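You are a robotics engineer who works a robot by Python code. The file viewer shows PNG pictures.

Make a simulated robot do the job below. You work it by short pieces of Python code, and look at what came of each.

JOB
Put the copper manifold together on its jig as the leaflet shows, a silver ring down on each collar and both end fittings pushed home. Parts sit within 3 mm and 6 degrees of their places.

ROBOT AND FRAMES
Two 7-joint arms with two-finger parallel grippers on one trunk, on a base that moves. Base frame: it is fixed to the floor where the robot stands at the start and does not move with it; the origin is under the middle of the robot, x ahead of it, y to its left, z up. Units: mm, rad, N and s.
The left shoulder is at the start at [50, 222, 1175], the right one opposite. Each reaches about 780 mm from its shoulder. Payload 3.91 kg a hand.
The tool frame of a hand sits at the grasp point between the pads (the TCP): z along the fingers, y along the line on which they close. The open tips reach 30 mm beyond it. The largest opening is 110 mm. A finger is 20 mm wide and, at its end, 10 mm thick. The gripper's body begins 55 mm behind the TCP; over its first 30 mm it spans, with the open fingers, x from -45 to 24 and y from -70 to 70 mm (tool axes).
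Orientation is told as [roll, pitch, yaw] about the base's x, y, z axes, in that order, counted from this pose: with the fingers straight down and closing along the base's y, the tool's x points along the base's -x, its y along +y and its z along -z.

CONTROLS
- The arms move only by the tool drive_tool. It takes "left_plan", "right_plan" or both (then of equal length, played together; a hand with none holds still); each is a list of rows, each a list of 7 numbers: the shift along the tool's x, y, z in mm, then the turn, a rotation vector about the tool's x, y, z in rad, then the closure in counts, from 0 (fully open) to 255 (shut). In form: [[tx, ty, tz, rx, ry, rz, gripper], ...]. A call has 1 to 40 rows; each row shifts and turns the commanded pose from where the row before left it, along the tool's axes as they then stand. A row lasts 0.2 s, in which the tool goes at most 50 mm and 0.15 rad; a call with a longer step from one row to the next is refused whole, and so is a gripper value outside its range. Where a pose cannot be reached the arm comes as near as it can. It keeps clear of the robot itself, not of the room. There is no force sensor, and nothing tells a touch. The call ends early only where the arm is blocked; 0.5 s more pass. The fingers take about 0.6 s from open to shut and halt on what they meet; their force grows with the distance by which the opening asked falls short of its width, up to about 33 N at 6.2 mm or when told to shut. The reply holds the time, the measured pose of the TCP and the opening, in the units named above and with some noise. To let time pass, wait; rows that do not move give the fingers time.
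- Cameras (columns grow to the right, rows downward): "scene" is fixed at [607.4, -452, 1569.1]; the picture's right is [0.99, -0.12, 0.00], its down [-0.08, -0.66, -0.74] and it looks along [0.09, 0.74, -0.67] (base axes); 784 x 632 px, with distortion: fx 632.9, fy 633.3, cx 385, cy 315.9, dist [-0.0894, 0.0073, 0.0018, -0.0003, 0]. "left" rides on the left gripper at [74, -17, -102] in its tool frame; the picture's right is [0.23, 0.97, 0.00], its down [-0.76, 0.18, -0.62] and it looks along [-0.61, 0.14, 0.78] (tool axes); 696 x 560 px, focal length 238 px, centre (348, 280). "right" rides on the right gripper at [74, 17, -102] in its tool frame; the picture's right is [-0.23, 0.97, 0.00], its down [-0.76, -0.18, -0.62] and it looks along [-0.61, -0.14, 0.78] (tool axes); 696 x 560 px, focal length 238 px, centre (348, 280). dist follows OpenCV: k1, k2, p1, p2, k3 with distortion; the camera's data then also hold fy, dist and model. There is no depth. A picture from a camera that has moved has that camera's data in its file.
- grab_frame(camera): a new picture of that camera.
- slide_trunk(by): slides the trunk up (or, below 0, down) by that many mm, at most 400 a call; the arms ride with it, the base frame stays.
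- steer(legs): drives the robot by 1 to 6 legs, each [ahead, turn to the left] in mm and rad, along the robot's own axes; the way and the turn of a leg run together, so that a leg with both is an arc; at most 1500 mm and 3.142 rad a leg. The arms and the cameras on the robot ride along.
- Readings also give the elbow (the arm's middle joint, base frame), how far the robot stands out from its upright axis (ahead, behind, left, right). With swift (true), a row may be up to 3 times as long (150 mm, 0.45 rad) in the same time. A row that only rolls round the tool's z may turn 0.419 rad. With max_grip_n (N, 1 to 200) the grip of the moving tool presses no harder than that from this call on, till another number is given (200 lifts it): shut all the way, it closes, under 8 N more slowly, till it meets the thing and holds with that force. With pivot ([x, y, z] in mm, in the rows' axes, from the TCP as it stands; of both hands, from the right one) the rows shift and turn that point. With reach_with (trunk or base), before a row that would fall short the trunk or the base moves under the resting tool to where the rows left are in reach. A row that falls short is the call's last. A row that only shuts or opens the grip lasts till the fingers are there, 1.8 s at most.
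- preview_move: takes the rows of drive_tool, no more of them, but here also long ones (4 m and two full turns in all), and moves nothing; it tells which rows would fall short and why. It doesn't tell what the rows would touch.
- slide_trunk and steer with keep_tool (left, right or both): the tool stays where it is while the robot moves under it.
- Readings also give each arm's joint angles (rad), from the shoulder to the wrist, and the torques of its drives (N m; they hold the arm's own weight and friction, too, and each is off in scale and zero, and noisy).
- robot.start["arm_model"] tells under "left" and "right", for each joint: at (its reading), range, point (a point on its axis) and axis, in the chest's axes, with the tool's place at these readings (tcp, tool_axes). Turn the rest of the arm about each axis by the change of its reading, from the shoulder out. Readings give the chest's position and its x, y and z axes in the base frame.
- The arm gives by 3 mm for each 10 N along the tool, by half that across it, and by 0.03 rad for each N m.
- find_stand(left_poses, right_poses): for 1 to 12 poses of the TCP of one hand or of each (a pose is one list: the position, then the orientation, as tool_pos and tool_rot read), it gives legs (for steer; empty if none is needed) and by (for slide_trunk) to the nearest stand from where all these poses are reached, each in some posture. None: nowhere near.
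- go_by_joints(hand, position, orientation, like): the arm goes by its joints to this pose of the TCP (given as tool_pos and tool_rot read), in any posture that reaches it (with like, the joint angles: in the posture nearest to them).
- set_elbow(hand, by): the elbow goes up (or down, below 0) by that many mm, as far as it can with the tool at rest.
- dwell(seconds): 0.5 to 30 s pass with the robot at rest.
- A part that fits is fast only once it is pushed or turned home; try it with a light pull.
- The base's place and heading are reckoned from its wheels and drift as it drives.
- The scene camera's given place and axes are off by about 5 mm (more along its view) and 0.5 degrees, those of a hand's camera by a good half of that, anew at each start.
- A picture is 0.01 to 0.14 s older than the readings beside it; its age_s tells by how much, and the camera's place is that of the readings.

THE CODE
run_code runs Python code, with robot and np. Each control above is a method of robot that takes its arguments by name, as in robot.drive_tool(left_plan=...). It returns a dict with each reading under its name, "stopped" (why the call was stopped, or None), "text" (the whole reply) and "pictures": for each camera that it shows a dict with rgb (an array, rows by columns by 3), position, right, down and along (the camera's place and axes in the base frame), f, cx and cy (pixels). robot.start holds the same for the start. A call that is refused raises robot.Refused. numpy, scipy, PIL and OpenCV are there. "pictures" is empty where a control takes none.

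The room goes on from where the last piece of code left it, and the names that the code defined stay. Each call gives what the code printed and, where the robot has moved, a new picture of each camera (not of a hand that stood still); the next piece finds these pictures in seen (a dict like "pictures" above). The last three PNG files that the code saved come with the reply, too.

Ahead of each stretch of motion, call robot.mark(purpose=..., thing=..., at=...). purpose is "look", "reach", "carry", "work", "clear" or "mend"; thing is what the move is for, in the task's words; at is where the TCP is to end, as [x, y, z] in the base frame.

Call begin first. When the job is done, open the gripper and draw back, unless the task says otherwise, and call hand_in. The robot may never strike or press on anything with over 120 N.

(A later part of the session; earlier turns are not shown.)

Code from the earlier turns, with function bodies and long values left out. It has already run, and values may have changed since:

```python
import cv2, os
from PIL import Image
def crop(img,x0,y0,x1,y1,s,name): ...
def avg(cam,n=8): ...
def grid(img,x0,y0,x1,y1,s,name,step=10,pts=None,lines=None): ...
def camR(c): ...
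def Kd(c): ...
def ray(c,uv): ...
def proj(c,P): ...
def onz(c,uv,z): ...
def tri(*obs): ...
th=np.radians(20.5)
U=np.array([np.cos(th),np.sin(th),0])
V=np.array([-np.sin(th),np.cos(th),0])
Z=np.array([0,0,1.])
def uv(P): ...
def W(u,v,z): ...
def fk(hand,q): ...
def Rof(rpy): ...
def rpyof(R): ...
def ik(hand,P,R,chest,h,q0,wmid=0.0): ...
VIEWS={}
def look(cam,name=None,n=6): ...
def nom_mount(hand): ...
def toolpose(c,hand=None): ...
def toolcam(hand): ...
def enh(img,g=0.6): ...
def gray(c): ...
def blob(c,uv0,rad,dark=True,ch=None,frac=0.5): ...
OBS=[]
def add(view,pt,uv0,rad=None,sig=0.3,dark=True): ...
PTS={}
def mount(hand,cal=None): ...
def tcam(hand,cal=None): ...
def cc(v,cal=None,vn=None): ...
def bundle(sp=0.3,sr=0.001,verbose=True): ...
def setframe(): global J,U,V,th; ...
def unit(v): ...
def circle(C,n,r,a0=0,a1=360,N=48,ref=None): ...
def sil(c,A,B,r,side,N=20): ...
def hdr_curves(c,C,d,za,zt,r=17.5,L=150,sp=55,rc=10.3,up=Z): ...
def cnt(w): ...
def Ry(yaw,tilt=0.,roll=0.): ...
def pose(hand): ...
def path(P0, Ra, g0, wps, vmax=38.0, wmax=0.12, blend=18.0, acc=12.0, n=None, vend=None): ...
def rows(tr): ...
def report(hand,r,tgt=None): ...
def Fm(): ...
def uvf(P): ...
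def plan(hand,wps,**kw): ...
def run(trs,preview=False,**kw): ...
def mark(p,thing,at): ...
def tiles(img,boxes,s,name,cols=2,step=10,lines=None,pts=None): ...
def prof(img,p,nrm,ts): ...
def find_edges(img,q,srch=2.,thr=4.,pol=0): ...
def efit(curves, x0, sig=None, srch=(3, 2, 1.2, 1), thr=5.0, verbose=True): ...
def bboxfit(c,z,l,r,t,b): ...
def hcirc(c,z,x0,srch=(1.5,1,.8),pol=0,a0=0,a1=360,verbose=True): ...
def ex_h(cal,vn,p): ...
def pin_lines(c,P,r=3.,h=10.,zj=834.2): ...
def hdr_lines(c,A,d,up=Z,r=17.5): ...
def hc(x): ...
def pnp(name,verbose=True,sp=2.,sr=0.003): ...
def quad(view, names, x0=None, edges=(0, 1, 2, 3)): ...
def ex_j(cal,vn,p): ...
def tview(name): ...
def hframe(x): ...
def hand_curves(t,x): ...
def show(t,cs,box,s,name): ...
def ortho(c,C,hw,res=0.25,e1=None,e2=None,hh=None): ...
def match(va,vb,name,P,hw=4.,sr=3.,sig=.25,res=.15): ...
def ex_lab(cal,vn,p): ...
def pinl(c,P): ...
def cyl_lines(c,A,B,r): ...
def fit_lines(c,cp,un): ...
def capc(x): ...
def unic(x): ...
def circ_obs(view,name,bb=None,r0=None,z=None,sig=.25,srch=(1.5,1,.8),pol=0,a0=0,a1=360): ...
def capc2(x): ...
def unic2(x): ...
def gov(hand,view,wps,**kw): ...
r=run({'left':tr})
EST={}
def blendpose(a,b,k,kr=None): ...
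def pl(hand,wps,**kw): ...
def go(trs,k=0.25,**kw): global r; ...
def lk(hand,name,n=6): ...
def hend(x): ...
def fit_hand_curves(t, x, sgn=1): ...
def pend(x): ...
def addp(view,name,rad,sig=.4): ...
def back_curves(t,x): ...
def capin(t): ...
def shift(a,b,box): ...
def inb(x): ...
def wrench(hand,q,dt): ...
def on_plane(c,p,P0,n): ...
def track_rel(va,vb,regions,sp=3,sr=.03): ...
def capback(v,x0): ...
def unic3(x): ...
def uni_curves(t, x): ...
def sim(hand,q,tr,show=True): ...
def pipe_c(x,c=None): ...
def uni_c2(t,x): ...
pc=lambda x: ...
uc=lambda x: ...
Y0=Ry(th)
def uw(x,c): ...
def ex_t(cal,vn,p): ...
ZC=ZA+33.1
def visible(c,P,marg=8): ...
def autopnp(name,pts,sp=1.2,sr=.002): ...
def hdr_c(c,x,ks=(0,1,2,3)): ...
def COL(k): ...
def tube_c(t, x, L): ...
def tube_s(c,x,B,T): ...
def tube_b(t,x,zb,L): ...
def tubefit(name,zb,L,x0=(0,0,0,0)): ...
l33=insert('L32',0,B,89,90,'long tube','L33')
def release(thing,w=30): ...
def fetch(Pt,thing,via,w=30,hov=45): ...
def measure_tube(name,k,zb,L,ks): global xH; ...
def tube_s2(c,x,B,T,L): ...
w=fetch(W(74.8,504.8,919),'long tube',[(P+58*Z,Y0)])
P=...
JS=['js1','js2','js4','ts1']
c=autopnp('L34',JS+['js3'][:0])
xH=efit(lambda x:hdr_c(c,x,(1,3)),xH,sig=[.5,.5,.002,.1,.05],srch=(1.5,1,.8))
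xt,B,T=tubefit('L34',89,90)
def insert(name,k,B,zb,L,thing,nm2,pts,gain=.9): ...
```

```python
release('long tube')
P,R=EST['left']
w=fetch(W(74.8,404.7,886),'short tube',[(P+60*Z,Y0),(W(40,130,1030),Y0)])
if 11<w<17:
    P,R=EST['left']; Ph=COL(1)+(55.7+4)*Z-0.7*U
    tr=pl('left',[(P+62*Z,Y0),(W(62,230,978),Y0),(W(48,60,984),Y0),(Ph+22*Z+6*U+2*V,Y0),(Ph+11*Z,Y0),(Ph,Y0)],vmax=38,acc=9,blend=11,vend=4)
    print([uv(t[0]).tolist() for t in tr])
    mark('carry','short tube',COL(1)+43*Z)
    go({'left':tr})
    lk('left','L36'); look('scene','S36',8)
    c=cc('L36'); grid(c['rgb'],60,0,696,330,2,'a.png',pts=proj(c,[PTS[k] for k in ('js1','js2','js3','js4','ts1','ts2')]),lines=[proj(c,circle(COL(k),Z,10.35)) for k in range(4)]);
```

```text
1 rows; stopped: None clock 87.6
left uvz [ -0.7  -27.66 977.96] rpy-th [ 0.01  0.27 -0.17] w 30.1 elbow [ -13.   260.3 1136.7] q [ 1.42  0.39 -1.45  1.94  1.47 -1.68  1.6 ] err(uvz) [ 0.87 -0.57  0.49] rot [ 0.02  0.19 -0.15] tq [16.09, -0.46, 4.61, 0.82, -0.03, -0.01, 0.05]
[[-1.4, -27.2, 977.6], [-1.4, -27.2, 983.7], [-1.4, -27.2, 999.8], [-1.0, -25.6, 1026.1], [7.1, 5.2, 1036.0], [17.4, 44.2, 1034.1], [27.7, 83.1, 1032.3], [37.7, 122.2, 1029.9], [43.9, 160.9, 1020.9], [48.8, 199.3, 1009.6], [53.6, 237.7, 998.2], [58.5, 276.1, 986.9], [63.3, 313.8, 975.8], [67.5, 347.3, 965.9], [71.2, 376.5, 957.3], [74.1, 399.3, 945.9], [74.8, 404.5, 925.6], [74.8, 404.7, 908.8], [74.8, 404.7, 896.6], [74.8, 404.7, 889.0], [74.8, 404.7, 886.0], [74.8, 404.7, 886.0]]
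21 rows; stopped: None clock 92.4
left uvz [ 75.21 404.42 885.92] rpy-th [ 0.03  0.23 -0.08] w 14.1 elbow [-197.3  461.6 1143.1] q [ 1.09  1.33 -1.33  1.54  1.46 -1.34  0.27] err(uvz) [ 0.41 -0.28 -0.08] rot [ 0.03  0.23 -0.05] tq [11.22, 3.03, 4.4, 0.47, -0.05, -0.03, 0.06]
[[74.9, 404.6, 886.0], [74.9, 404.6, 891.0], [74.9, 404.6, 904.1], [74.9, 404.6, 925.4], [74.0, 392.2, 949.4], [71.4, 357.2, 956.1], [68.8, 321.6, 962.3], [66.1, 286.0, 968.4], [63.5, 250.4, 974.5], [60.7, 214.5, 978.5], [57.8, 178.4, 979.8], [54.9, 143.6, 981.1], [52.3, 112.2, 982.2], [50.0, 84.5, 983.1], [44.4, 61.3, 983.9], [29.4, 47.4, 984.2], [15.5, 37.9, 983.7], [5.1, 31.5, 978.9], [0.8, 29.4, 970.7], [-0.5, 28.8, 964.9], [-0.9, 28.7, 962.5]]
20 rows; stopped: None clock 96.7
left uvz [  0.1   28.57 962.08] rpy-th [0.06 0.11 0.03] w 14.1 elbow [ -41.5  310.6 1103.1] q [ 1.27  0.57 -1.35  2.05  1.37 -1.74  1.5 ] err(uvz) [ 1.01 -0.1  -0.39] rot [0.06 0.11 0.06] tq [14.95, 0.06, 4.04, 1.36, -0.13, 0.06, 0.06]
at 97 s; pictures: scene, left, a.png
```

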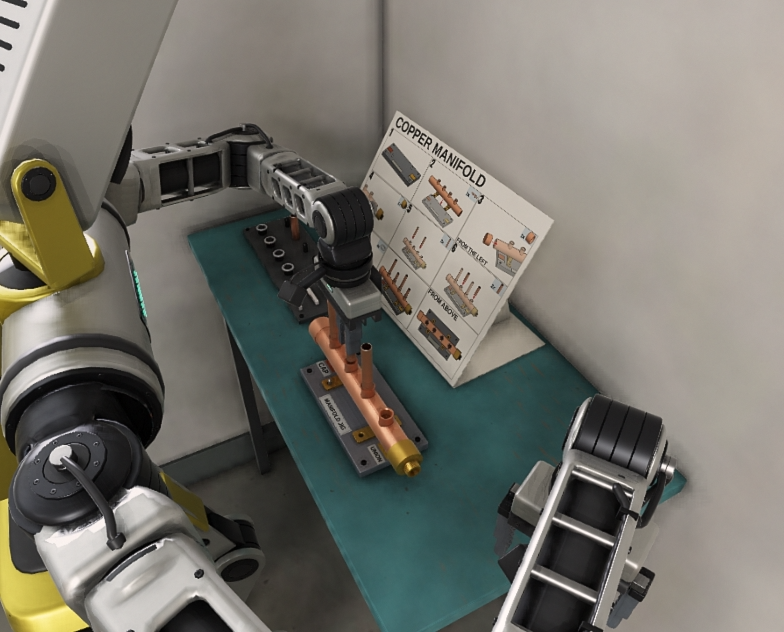

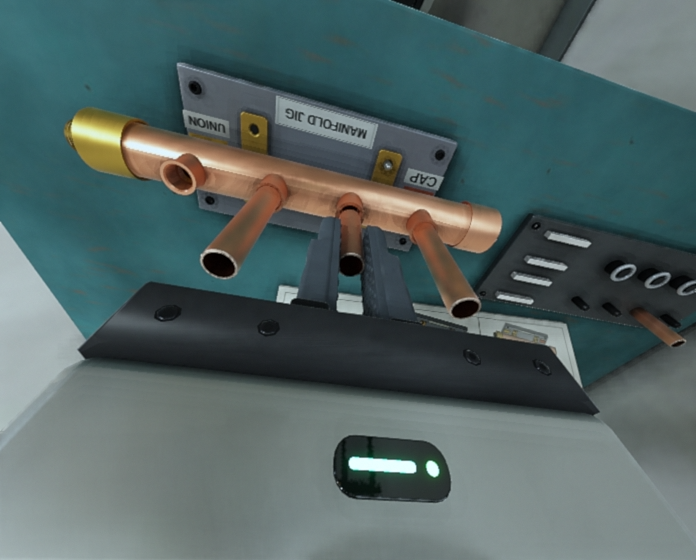

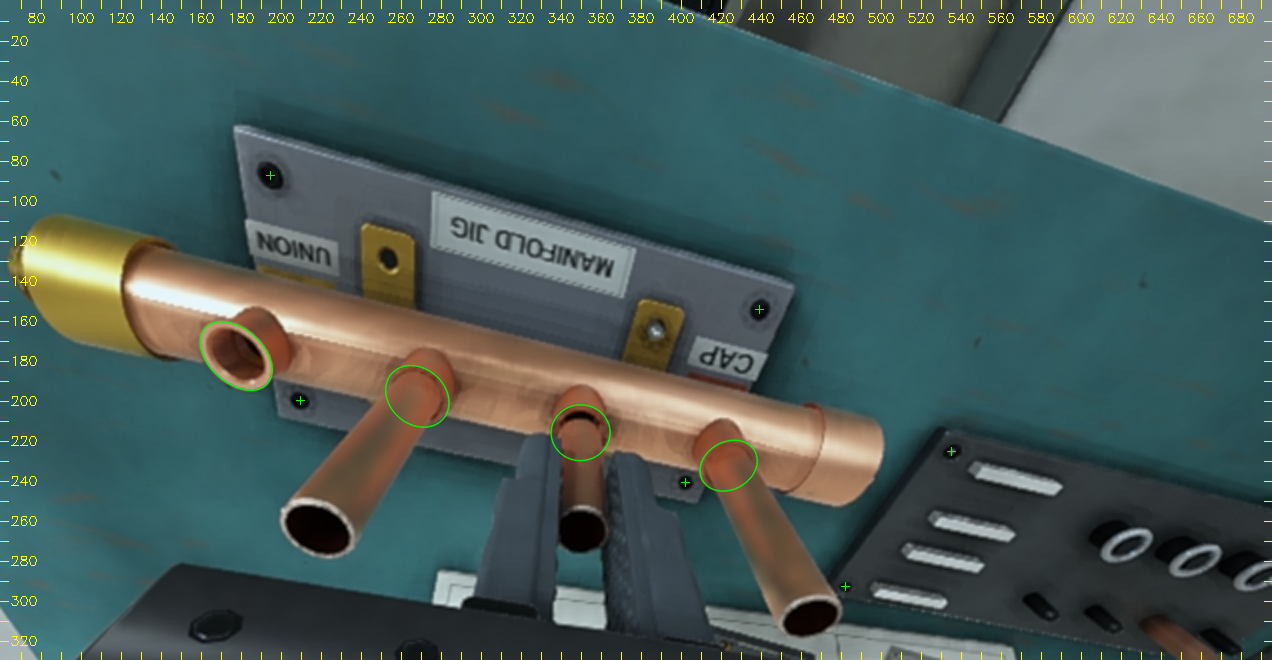

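```python
def meas(name,k,zb,L,ks,pts):
    global xH
    c=autopnp(name,pts); s=cc('S'+name[1:])
    xH=efit(lambda x:hdr_c(c,x,ks),xH,sig=[.5,.5,.002,.1,.05],srch=(1.5,1,.8))
    xt,B,T=tubefit(name,zb,L); print('collar',uvf(COL(k)),'off',(Fm()@(B-COL(k))).round(2))
    t=tview(name); q=proj(s,COL(k))[0]
    tiles(None,[(320,185,385,290,c['rgb'],[proj(a[0],a[1]) for a in tube_b(t,xt,zb,L)]+[proj(c,circle(COL(k),Z,10.35))]),(q[0]-32,q[1]-60,q[0]+33,q[1]+45,s['rgb'],[proj(s,circle(COL(k),Z,10.35))]+[proj(s,sil(s,B,T,7.5,i)) for i in (1,-1)])],9,'a.png',step=5)
    return B
JS4=['js1','js2','js3','js4','ts1']
B=meas('L36',1,55.7,55,(3,),JS4)
```

```text
L36 pnp [-0.0809, 0.0036, -0.2787, -0.0004, 0.0001, 0.0002] res [-0.3  0.1  0.4  0.   0.6  0.2 -0.4 -0.3 -0.2  0. ]
tcp [ -0.73  28.68 962.09] [-0.    0.04  0.  ]
efit [-0.202, 0.634, -0.002, 902.338, 10.446] n 189 mad 0.07
efit [-1.114, -0.169, 0.058, 0.12] n 79 mad 0.16
bottom [  0.35  28.51 906.39] top [ -0.78  28.8  961.39]
collar [ -0.15  28.63 902.77] off [ 0.5  -0.13  3.62]
at 97 s; pictures: a.png
```

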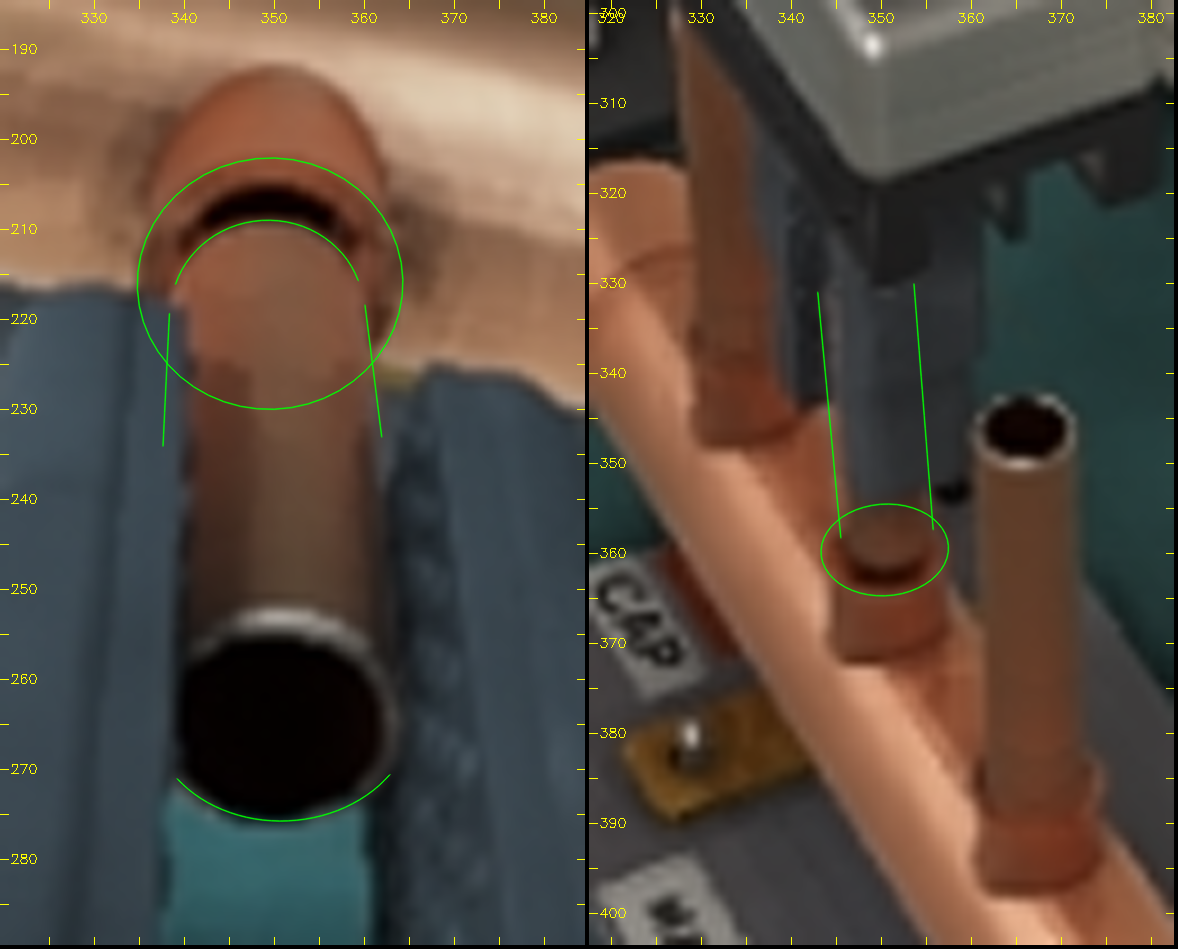

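```python
l37=insert('L36',1,B,55.7,55,'short tube','L37',JS4)
```

```text
7 rows; stopped: None clock 98.2
left uvz [ -1.3   28.61 945.84] rpy-th [ 0.06  0.22 -0.03] w 14.1 elbow [ -40.6  315.8 1099.7] q [ 1.24  0.57 -1.37  2.05  1.33 -1.71  1.49] err(uvz) [-0.12 -0.18  1.67] rot [ 0.06  0.18 -0.03] tq [12.2, 0.04, 3.0, 0.49, -0.32, 0.18, 0.0]
L37 pnp [-0.5993, -0.0372, 1.8659, -0.0005, -0.0001, 0.0002] res [-0.2 -0.2  0.4  0.1  0.5  0.5 -0.3 -0.3 -0.2  0.1]
tcp [ -1.75  28.96 946.04] [-0.03  0.04  0.01]
cmd [ -1.18  28.79 944.17] depth 12.433378828172067 tube in hand (0.0, 0.0, 0.99) (array([ 1.9, -0.8, -6.1]), array([ 0.02,  0.17, -0.06]))
at 98 s; pictures: scene, left, a.png
```

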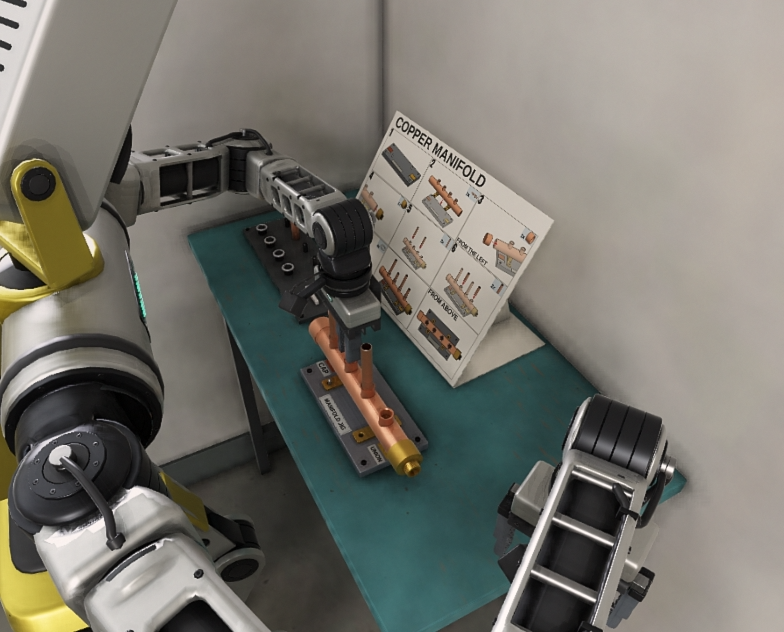

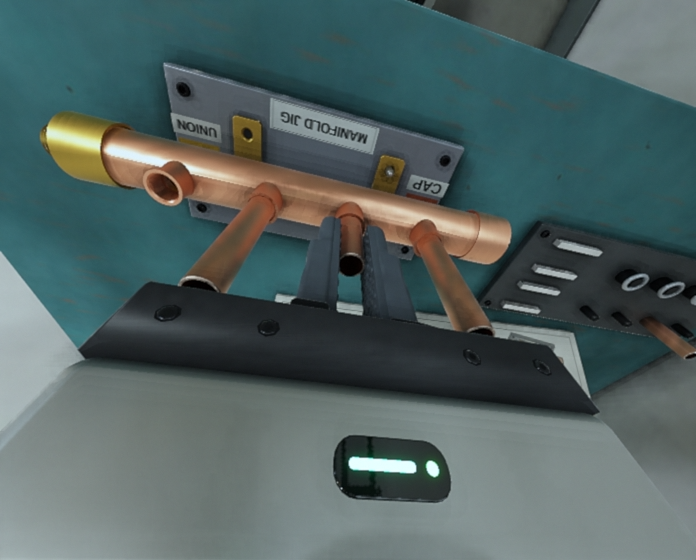

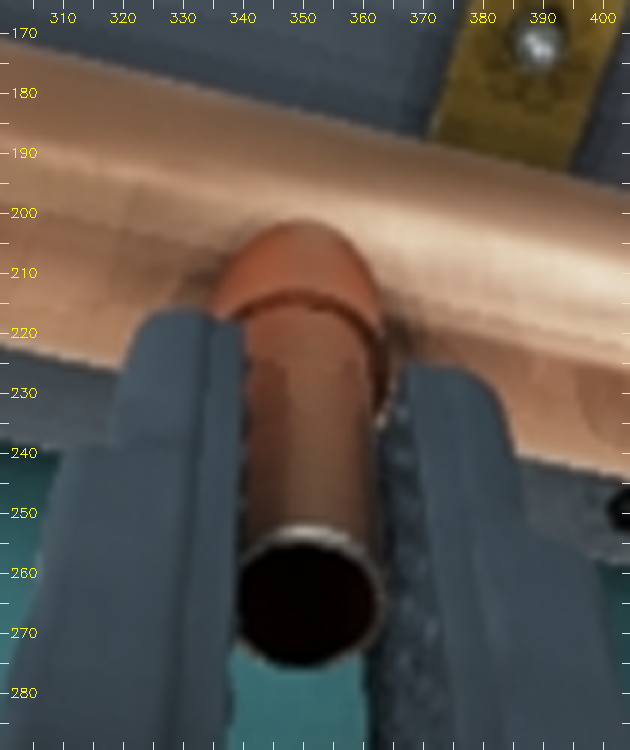

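```python
release('short tube')
P,R=EST['left']
w=fetch(W(74.8,454.6,886),'short tube',[(P+52*Z,Y0),(W(46,48,1008),Y0)])
if 11<w<17:
    P,R=EST['left']; Ph=COL(3)+(55.7+4)*Z-0.7*U
    tr=pl('left',[(P+62*Z,Y0),(W(62,230,978),Y0),(W(48,-56,984),Y0),(Ph+22*Z+6*U+2*V,Y0),(Ph+11*Z,Y0),(Ph,Y0)],vmax=40,acc=9,blend=11,vend=4)
    print([uv(t[0]).tolist() for t in tr])
    mark('carry','short tube',COL(3)+43*Z)
    go({'left':tr})
    lk('left','L38'); look('scene','S38',8)
    c=cc('L38'); grid(c['rgb'],60,0,696,330,2,'b.png',pts=proj(c,[PTS[k] for k in ('js1','js2','js3','js4','ts1','ts2')]),lines=[proj(c,circle(COL(k),Z,10.35)) for k in range(4)]);
    B=meas('L38',3,55.7,55,(),['js1','js4'])
```

```text
1 rows; stopped: None clock 98.8
left uvz [ -0.18  29.21 944.17] rpy-th [0.08 0.2  0.06] w 30.1 elbow [ -43.5  311.6 1098.8] q [ 1.24  0.57 -1.37  2.05  1.33 -1.71  1.49] err(uvz) [ 1.    0.41 -0.  ] rot [0.08 0.16 0.05] tq [15.2, 0.35, 4.33, 1.58, -0.06, -0.02, 0.07]
[[-1.0, 28.9, 944.2], [-1.0, 28.9, 950.3], [-0.9, 28.9, 966.5], [3.6, 30.7, 992.1], [34.2, 44.4, 1004.8], [48.3, 80.0, 1003.3], [51.1, 119.9, 997.6], [53.9, 159.8, 991.8], [56.7, 199.7, 986.0], [59.6, 239.6, 980.2], [62.4, 279.6, 974.4], [65.2, 319.5, 968.6], [68.0, 358.6, 962.9], [70.5, 393.5, 957.9], [72.6, 423.9, 953.4], [74.4, 448.4, 945.7], [74.8, 454.4, 925.7], [74.8, 454.6, 908.8], [74.8, 454.6, 896.6], [74.8, 454.6, 889.0], [74.8, 454.6, 886.0], [74.8, 454.6, 886.0]]
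21 rows; stopped: None clock 103.6
left uvz [ 74.31 455.28 887.49] rpy-th [0.05 0.1  0.07] w 14.1 elbow [-203.8  464.9 1147.9] q [ 1.08  1.35 -1.31  1.4   1.51 -1.33  0.1 ] err(uvz) [-0.49  0.68  1.49] rot [0.05 0.1  0.09] tq [11.15, 3.42, 4.35, 0.27, -0.06, -0.06, 0.03]
[[74.7, 454.8, 886.4], [74.7, 454.8, 891.8], [74.7, 454.8, 906.0], [74.7, 454.6, 929.1], [73.6, 436.3, 950.6], [71.5, 397.6, 955.9], [69.2, 358.2, 961.1], [67.0, 318.9, 966.3], [64.8, 279.5, 971.5], [62.6, 240.1, 976.6], [60.6, 200.5, 978.6], [58.6, 160.8, 979.5], [56.7, 121.1, 980.3], [54.7, 81.4, 981.1], [52.9, 43.3, 981.9], [51.2, 9.2, 982.6], [49.7, -21.0, 983.3], [47.3, -47.1, 983.8], [33.7, -64.1, 984.1], [18.0, -73.6, 984.0], [6.1, -80.2, 979.9], [0.9, -82.6, 971.3], [-0.6, -83.2, 965.0], [-1.1, -83.4, 962.5]]
23 rows; stopped: None clock 108.5
left uvz [ -0.19 -84.5  960.69] rpy-th [ 0.17 -0.03  0.02] w 14.1 elbow [  -5.4  202.3 1117.6] q [ 1.35  0.19 -1.44  1.77  1.38 -1.7   1.62] err(uvz) [ 0.87 -1.14 -1.78] rot [ 0.17 -0.03  0.05] tq [16.52, -0.56, 4.77, 1.53, -0.09, 0.09, 0.02]
L38 pnp [-0.1009, -0.3611, -0.4125, -0.0003, -0.0001, 0.0003] res [-0.1 -0.1  0.   0. ]
tcp [ -1.06 -83.96 961.61] [ 0.02 -0.01  0.01]
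efit [-0.062, 0.634, -0.003, 902.338, 10.446] n 135 mad 0.09
efit [-1.253, -0.162, 0.22, -0.148] n 76 mad 0.17
bottom [  0.2  -84.1  905.91] top [ -1.28 -84.1  960.91]
collar [ -0.31 -83.37 902.77] off [ 0.51 -0.73  3.14]
at 109 s; pictures: scene, left, b.png, a.png
```

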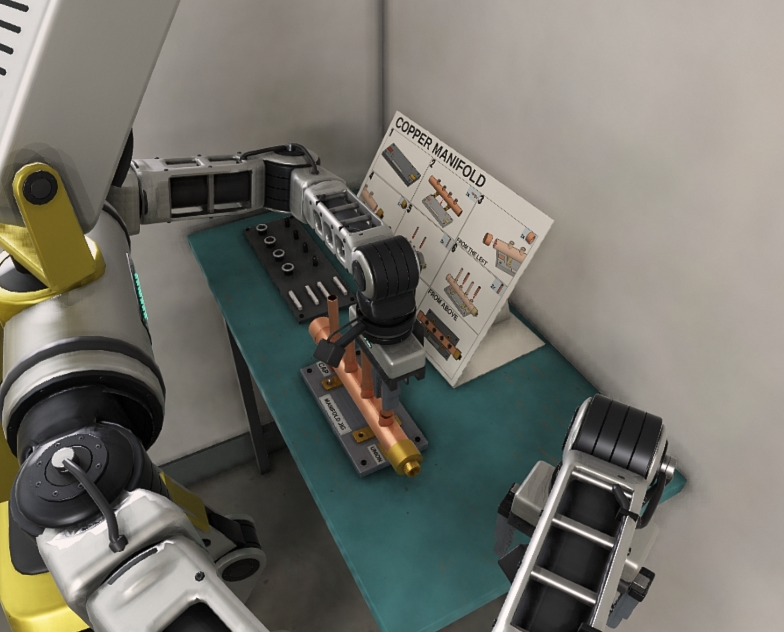

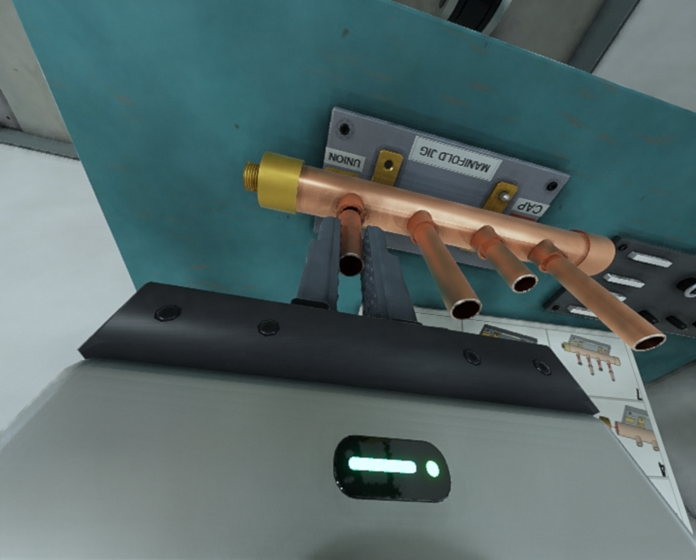

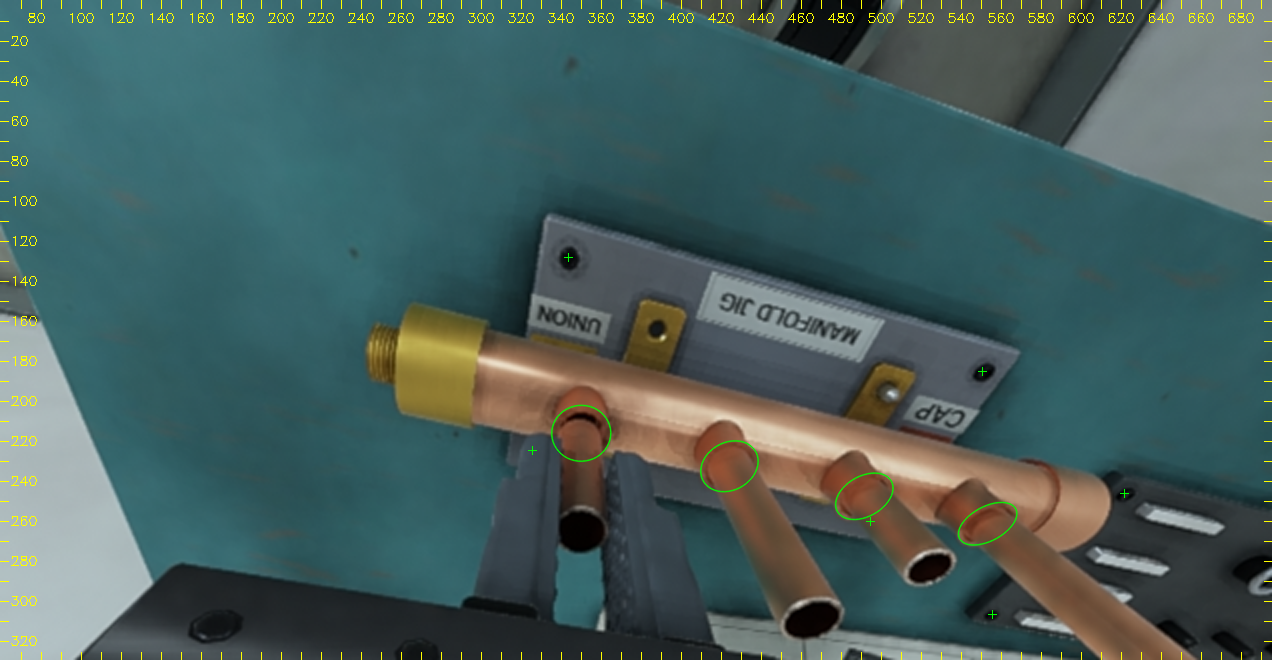

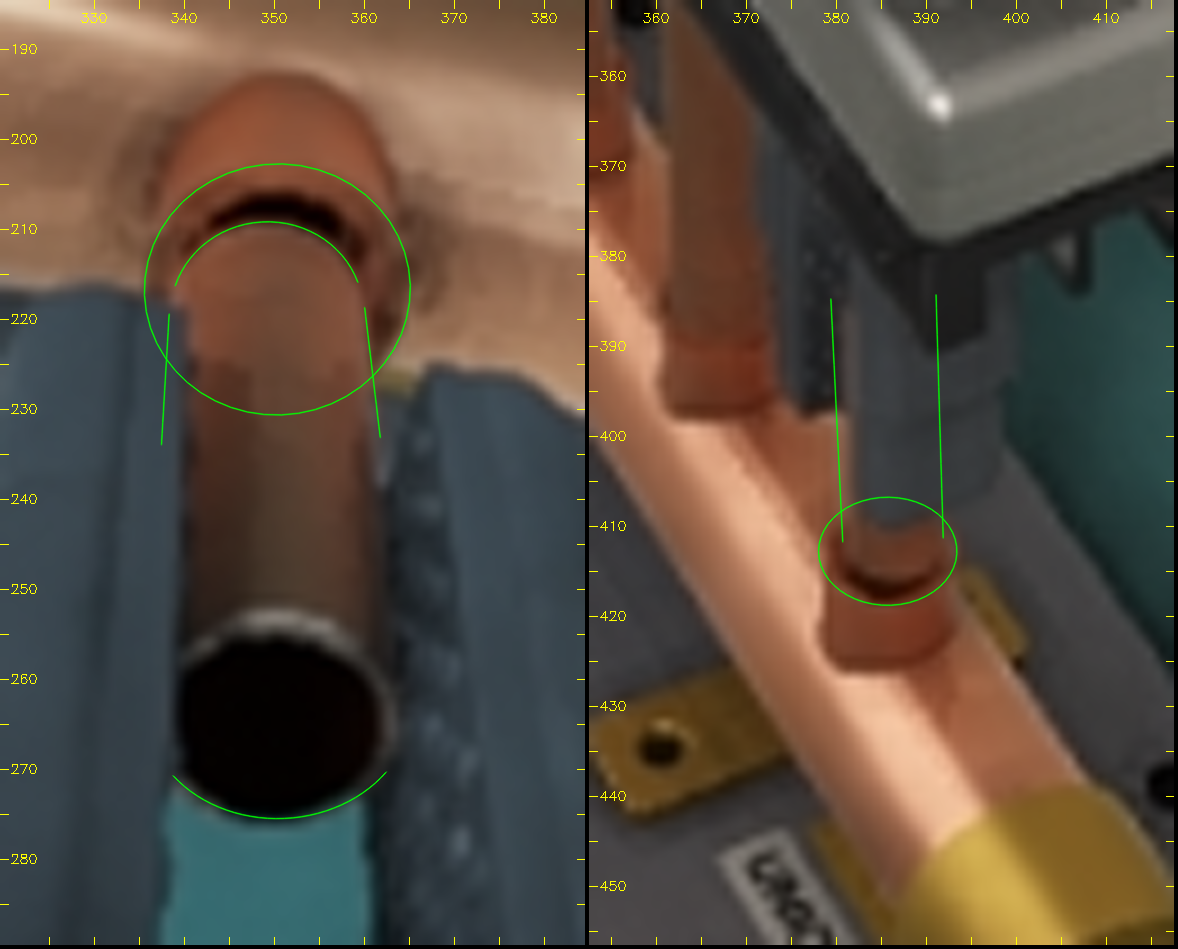

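```python
l39=insert('L38',3,B-0.4*U,55.7,55,'short tube','L39',['js1','js4'])
```

```text
7 rows; stopped: None clock 110.0
left uvz [ -0.07 -84.28 945.77] rpy-th [ 0.06 -0.12  0.  ] w 14.1 elbow [  -8.3  201.1 1108.4] q [ 1.33  0.2  -1.46  1.77  1.35 -1.68  1.61] err(uvz) [ 1.09 -0.98  1.6 ] rot [ 0.04 -0.12 -0.  ] tq [13.59, -0.95, 3.41, 0.59, -0.3, 0.25, -0.02]
L39 pnp [-0.4562, 0.0759, 2.4029, 0.0004, 0.0003, 0.0001] res [ 0.2  0.1 -0.1 -0. ]
tcp [ -1.56 -83.07 946.57] [0.05 0.   0.01]
cmd [ -1.15 -83.3  944.17] depth 11.89710161617404 tube in hand (0.125, 0.125, 0.99) (array([ 1.8, -2.5, -6.5]), array([ 0.28,  0.16, -0.04]))
at 110 s; pictures: scene, left, a.png
```

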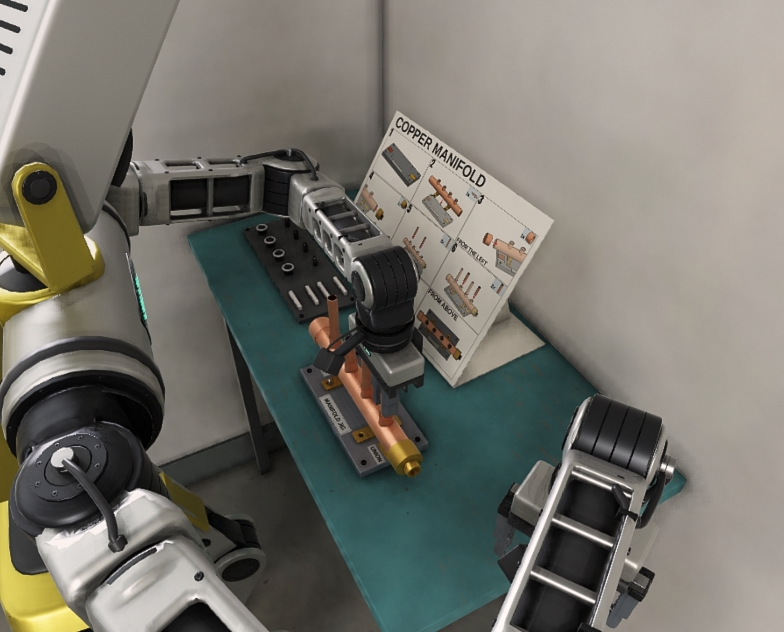

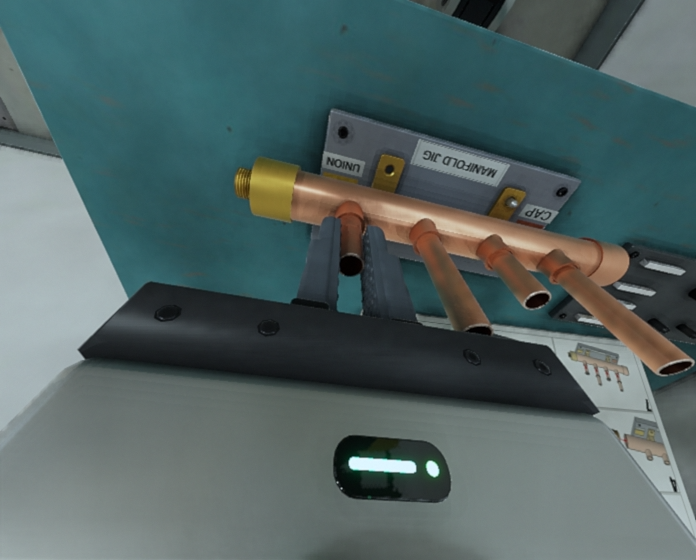

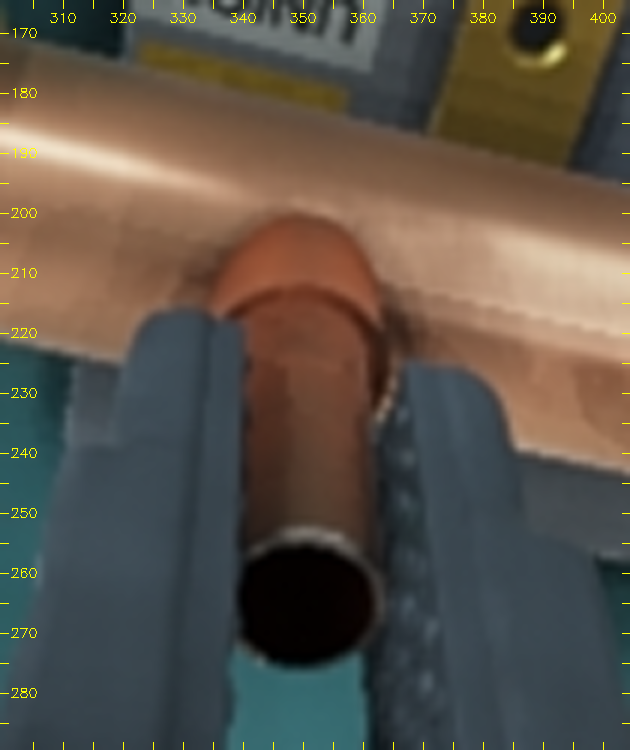

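```python
l10=cc('L10'); l37=cc('L37'); l29=cc('L29'); l33=cc('L33')
def rl(c,P): return [proj(c,circle(P,Z,11.6)),proj(c,circle(P,Z,8.2)),proj(c,circle(P*[1,1,0]+830.4*Z,Z,10))]
T=[]
for c,n,hw in ((l10,'ring1',48),(l33,'ring1',24),(l37,'ring1',24),(l29,'ring4',26)):
    q=proj(c,PTS[n])[0]; s=int(560/(2*hw))
    for ls in ([],rl(c,PTS[n])):
        g=grid(enh(c['rgb'],.5),q[0]-hw,q[1]-hw,q[0]+hw,q[1]+hw,s,'/tmp/t.jpg',step=5,lines=ls); T.append(cv2.resize(g,(400,400)))
Image.fromarray(np.vstack([np.hstack(T[0::2]),np.hstack(T[1::2])])).save('a.png')
x=hcirc(l10,PTS['ring1'][2],[*PTS['ring1'][:2],8.2],srch=(2,1,1)); x=hcirc(l10,PTS['ring1'][2],[*PTS['ring1'][:2],11.5],srch=(2,1,1))
```

```text
efit [556.495, 502.747, 7.866] n 60 mad 0.12
efit [556.495, 502.737, 11.361] n 60 mad 0.12
at 110 s; pictures: a.png
```

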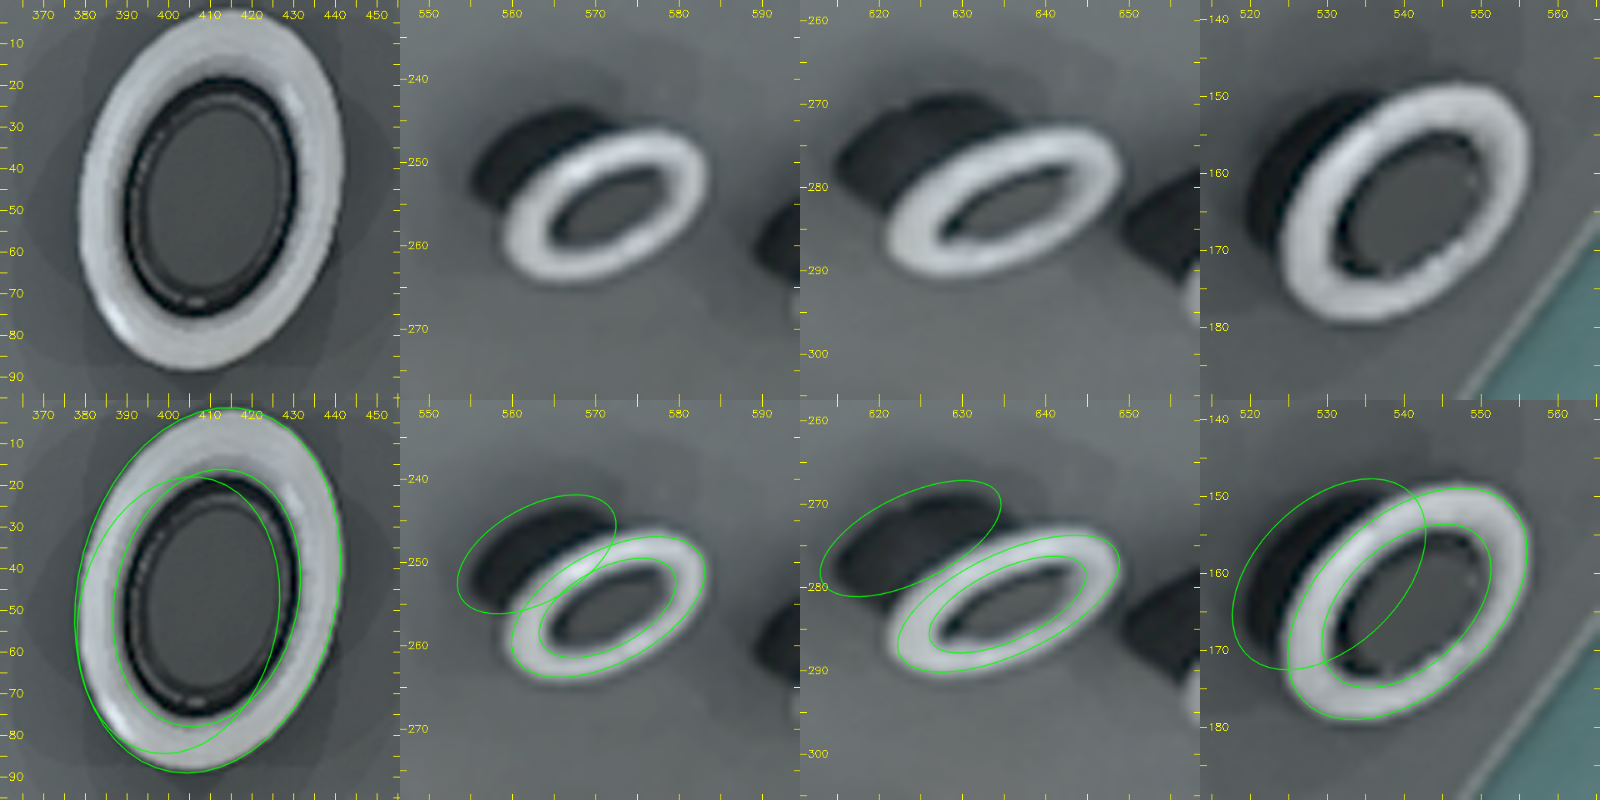

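```python
tc=tcam('left'); print('rail edge',[on_plane(tc,p,np.array([23.2,0,0]),np.array([1.,0,0])).round(1) for p in ((200,289.5),(350,313.5),(500,338))])
release('short tube')
P,R=EST['left']
def RP(i): return W(19.85,354.7+50*i,844.5+25.5)
Pr=RP(0)
tr=pl('left',[(P+50*Z,Y0),(W(46,-66,1004),Y0),(W(46,140,985),Y0),(Pr+52*Z-6*V,Y0,cnt(32)),(Pr+30*Z,Y0),(Pr+13*Z,Y0)],vmax=42,acc=11,blend=12,vend=5)
print([uv(t[0]).tolist() for t in tr])
mark('reach','silver ring',Pr)
go({'left':tr})
c=lk('left','L40'); look('scene','S40',12)
grid(c['rgb'],130,40,620,330,2.5,'a.png',pts=proj(c,[PTS[k] for k in ('ts1','ts2','ts3')]),lines=[proj(c,circle(PTS['ring%d'%i],Z,11.5)) for i in (1,2,3,4)]);
grid(VIEWS['S40']['rgb'],295,280,445,490,6,'b.png');
```

```text
rail edge [array([ 23.2, -43.1, -56. ]), array([ 23.2,  -6.4, -56. ]), array([ 23.2,  37.8, -56.2])]
1 rows; stopped: None clock 110.6
left uvz [  0.49 -83.66 943.29] rpy-th [ 0.1  -0.04  0.05] w 30.1 elbow [  -8.3  205.3 1106.9] q [ 1.32  0.2  -1.46  1.77  1.34 -1.68  1.61] err(uvz) [ 1.64 -0.36 -0.88] rot [ 0.07 -0.04  0.05] tq [16.3, -0.59, 4.5, 1.42, -0.13, 0.03, 0.04]
[[-0.8, -83.4, 944.0], [-0.8, -83.4, 950.0], [-0.8, -83.4, 965.9], [4.0, -81.6, 990.7], [35.0, -68.9, 1001.5], [46.0, -32.8, 1000.9], [46.0, 7.0, 997.3], [46.0, 46.8, 993.6], [46.0, 86.6, 989.9], [45.9, 126.4, 986.1], [42.8, 165.2, 977.4], [38.1, 203.3, 965.9], [33.4, 240.3, 954.7], [29.3, 273.2, 944.8], [25.7, 301.8, 936.2], [22.7, 326.1, 928.8], [20.5, 344.6, 919.5], [19.9, 352.3, 905.2], [19.9, 354.1, 893.4], [19.9, 354.6, 886.0], [19.8, 354.7, 883.0]]
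20 rows; stopped: None clock 114.9
left uvz [ 18.97 354.64 884.33] rpy-th [ 0.11 -0.23 -0.12] w 31.4 elbow [-234.   473.1 1152.4] q [ 1.05  1.46 -1.36  1.9   1.41 -1.3   0.52] err(uvz) [-0.88 -0.06  1.33] rot [ 0.11 -0.23 -0.1 ] tq [8.63, 3.2, 4.47, 1.0, -0.1, 0.07, 0.07]
at 115 s; pictures: scene, left, a.png, b.png
```

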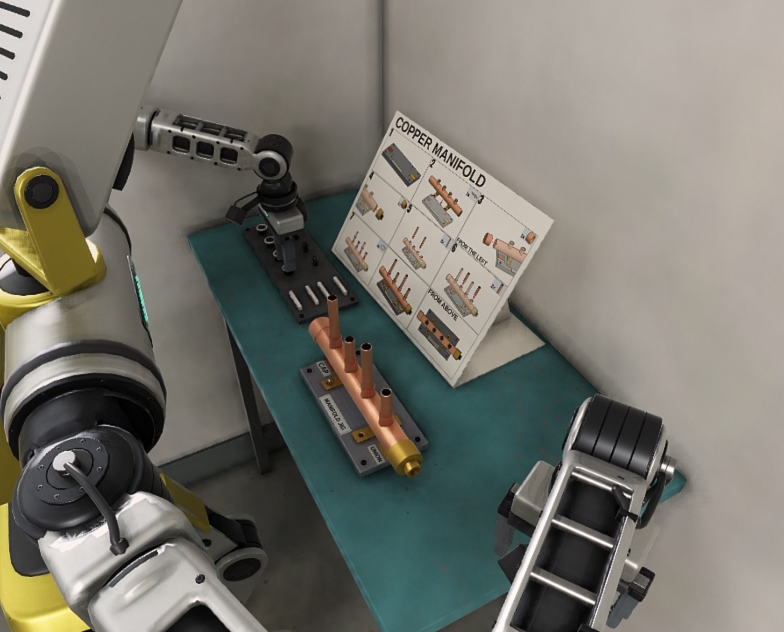

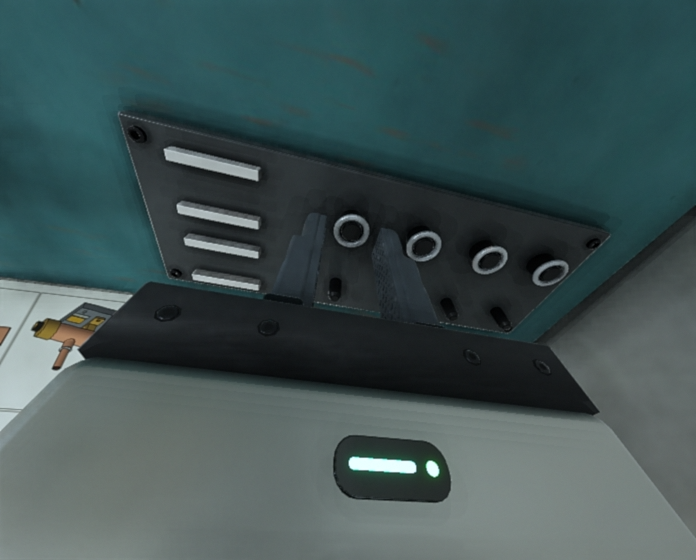

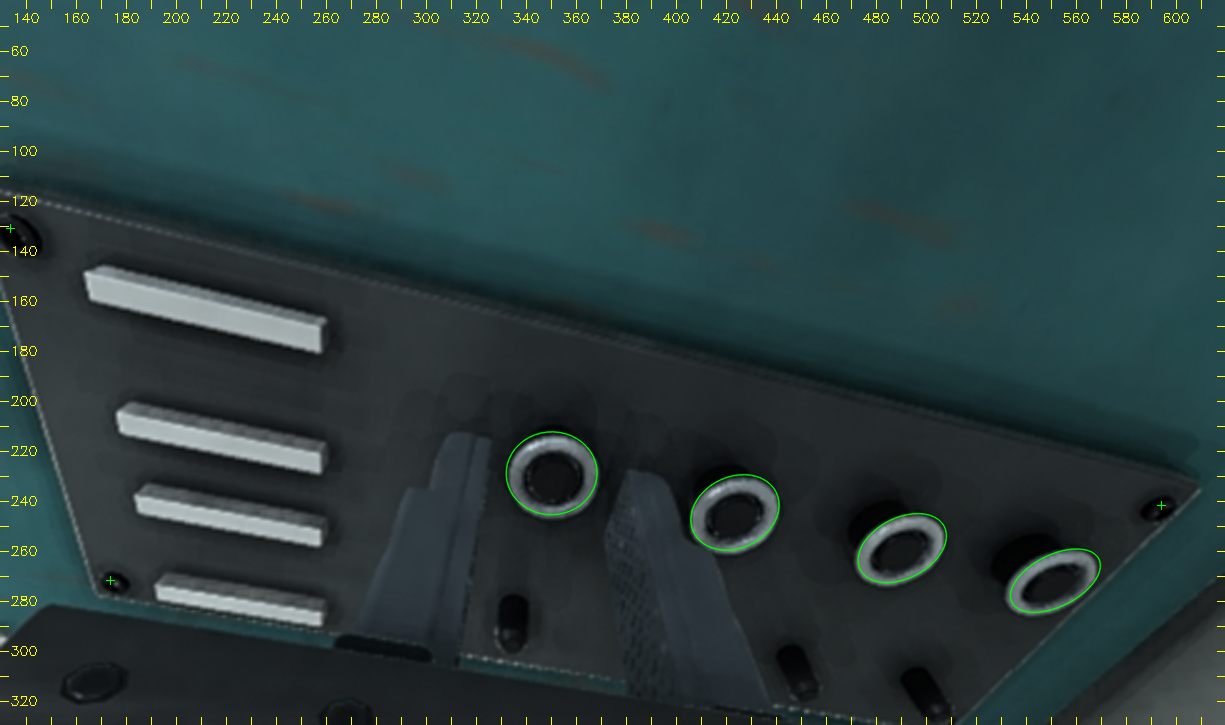

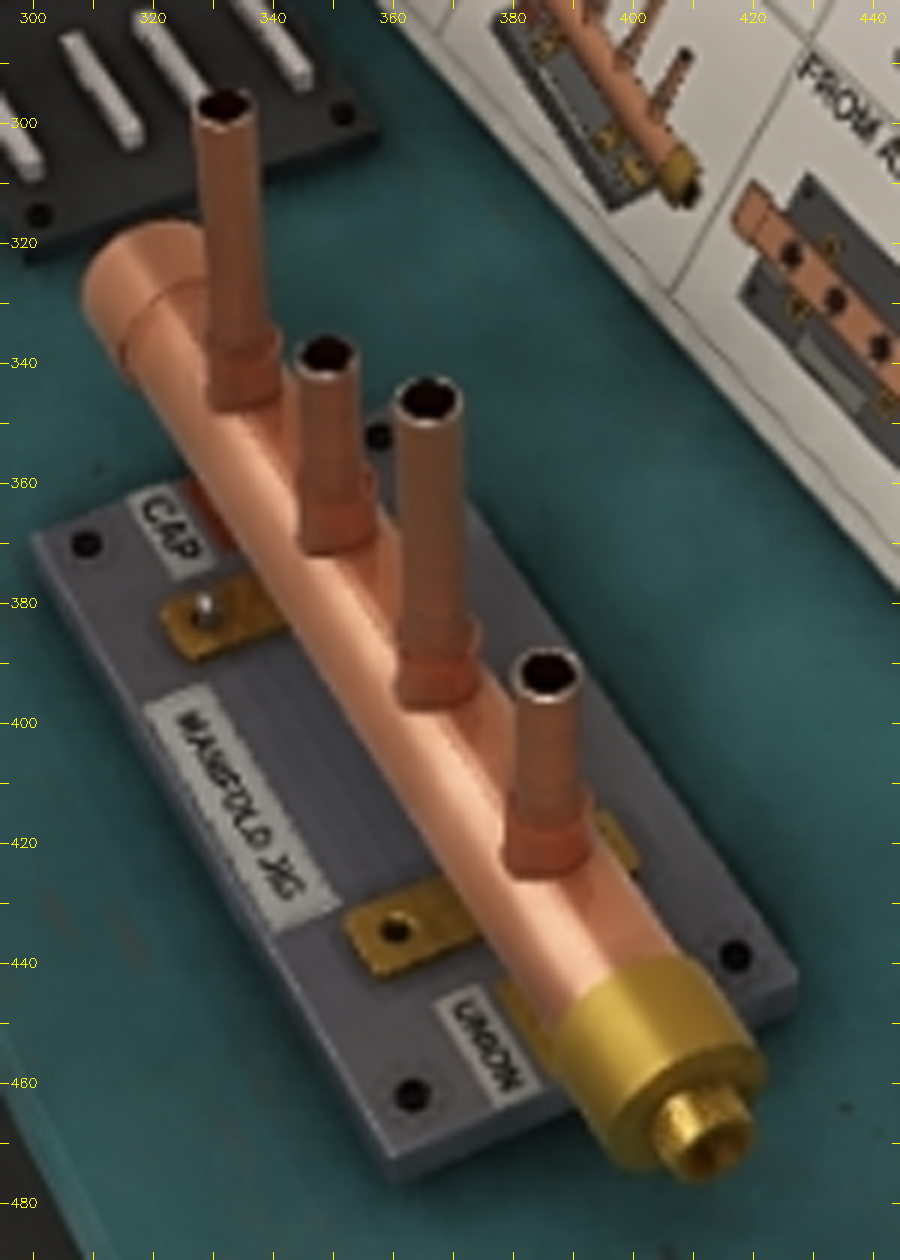

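```python
def ringpnp(name,ids):
    for it in range(2):
        for i in ids:
            c=cc(name); P=PTS['ring%d'%i]; x=hcirc(c,P[2],[P[0],P[1],11.5],srch=(2,1.2,1),verbose=False); 
            OBS[:]=[o for o in OBS if not(o[0]==name and o[1]=='ring%d'%i)]; OBS.append((name,'ring%d'%i,proj(c,[x[0],x[1],P[2]])[0],.25))
        addp(name,'ts3',8,.5)
        pnp(name,sp=1.2,sr=.002,verbose=it==1)
    c=cc(name); print('tcp',uvf(c['P']),np.degrees(rpyof(c['R'])-[0,0,th]).round(2)); return c
add('L40','ts1',(137,133.5),13,.6)
l40=ringpnp('L40',(1,2,3,4))
s40=cc('S40'); l36=cc('L36'); l38=cc('L38')
TT={}
for k,(p,obs) in enumerate([((332,297),[(l36,(464.7,307))]),((349,338.4),[(l38,(524,283))]),((365.9,346.2),[(l36,(218.7,263.5)),(l38,(464.7,308.7))]),((385.7,391.5),[])]):
    z=ZC-12.6+(90 if k%2==0 else 55); b=blob(s40,p,5.5)
    q=onz(s40,b,z)
    if obs: print(k,'tri',uvf(tri((s40,b),*[(c,blob(c,u_,17,frac=.35)) for c,u_ in obs])[0]))
    print(k,'scene',uvf(q),'collar',uvf(COL(k))); TT[k]=COL(k)*[1,1,0]+z*Z
EST['left']=(l40['P'].copy(),l40['R'].copy())
Pr=PTS['ring1']+25.3*Z
tr=pl('left',[(Pr+5*Z,Y0),(Pr,Y0)],vmax=7,acc=4,blend=0); tr+=[(Pr,Y0,255)]
mark('reach','silver ring',Pr); go({'left':tr})
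c=lk('left','L41'); t=tview('L41')
def ring_c(t,x):
    C=np.array(x[:3]); n=unit([x[3],x[4],1]); ref=[1,-.25,0]
    # silhouettes of a torus seen from the camera
    out=[]
    for sg,rng in ((1,[(-55,55),(130,230)]),(-1,[(-60,60),(120,240)])):
        for a0,a1 in rng:
            m=circle(C,n,9.65,a0,a1,N=24,ref=ref); tg=np.gradient(m,axis=0); w=np.cross(tg,m-t['position']); w/=np.linalg.norm(w,axis=1)[:,None]
            w*=np.sign(((m-C)*w).sum(1))[:,None]; out.append((t,m+sg*x[5]*w))
    return out
xr=efit(lambda x:ring_c(t,x),[0,0,25.3,0,0,1.75],sig=[1,.5,.5,.03,.01,.1],srch=(2,1.2,1))
show(t,ring_c(t,xr),(315,205,395,280),10,'a.png');
```

```text
L40 pnp [-1.0936, -1.4805, 0.8861, 0.0004, 0.0002, 0.0003] res [-0.1  0.4 -0.5 -0.3  0.1 -0.4  0.4  0.3  0.1  0.1 -0.3  0.2]
tcp [ 18.1  353.66 884.22] [ 0.05 -0.06 -0.03]
0 tri [ -1.14  84.75 982.3 ]
0 scene [  0.43  88.67 980.17] collar [  0.18  84.63 902.77]
1 tri [ -0.17  29.38 944.9 ]
1 scene [ -0.23  28.94 945.17] collar [  0.02  28.63 902.77]
2 tri [ -0.84 -27.64 980.3 ]
2 scene [ -0.56 -27.82 980.17] collar [ -0.14 -27.37 902.77]
3 scene [ -0.04 -83.46 945.17] collar [ -0.31 -83.37 902.77]
5 rows; stopped: None clock 116.7
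left uvz [ 22.53 355.13 869.29] rpy-th [ 0.1  -0.28  0.03] w 21.6 elbow [-229.8  471.6 1149.2] q [ 1.03  1.44 -1.37  1.87  1.4  -1.27  0.51] err(uvz) [ 2.75  0.41 -0.52] rot [ 0.1  -0.28  0.05] tq [9.05, 3.24, 4.51, 0.73, -0.08, -0.03, 0.02]
efit [0.409, 0.137, 25.148, -0.032, 0.001, 1.654] n 99 mad 0.13
at 117 s; pictures: scene, left, a.png
```

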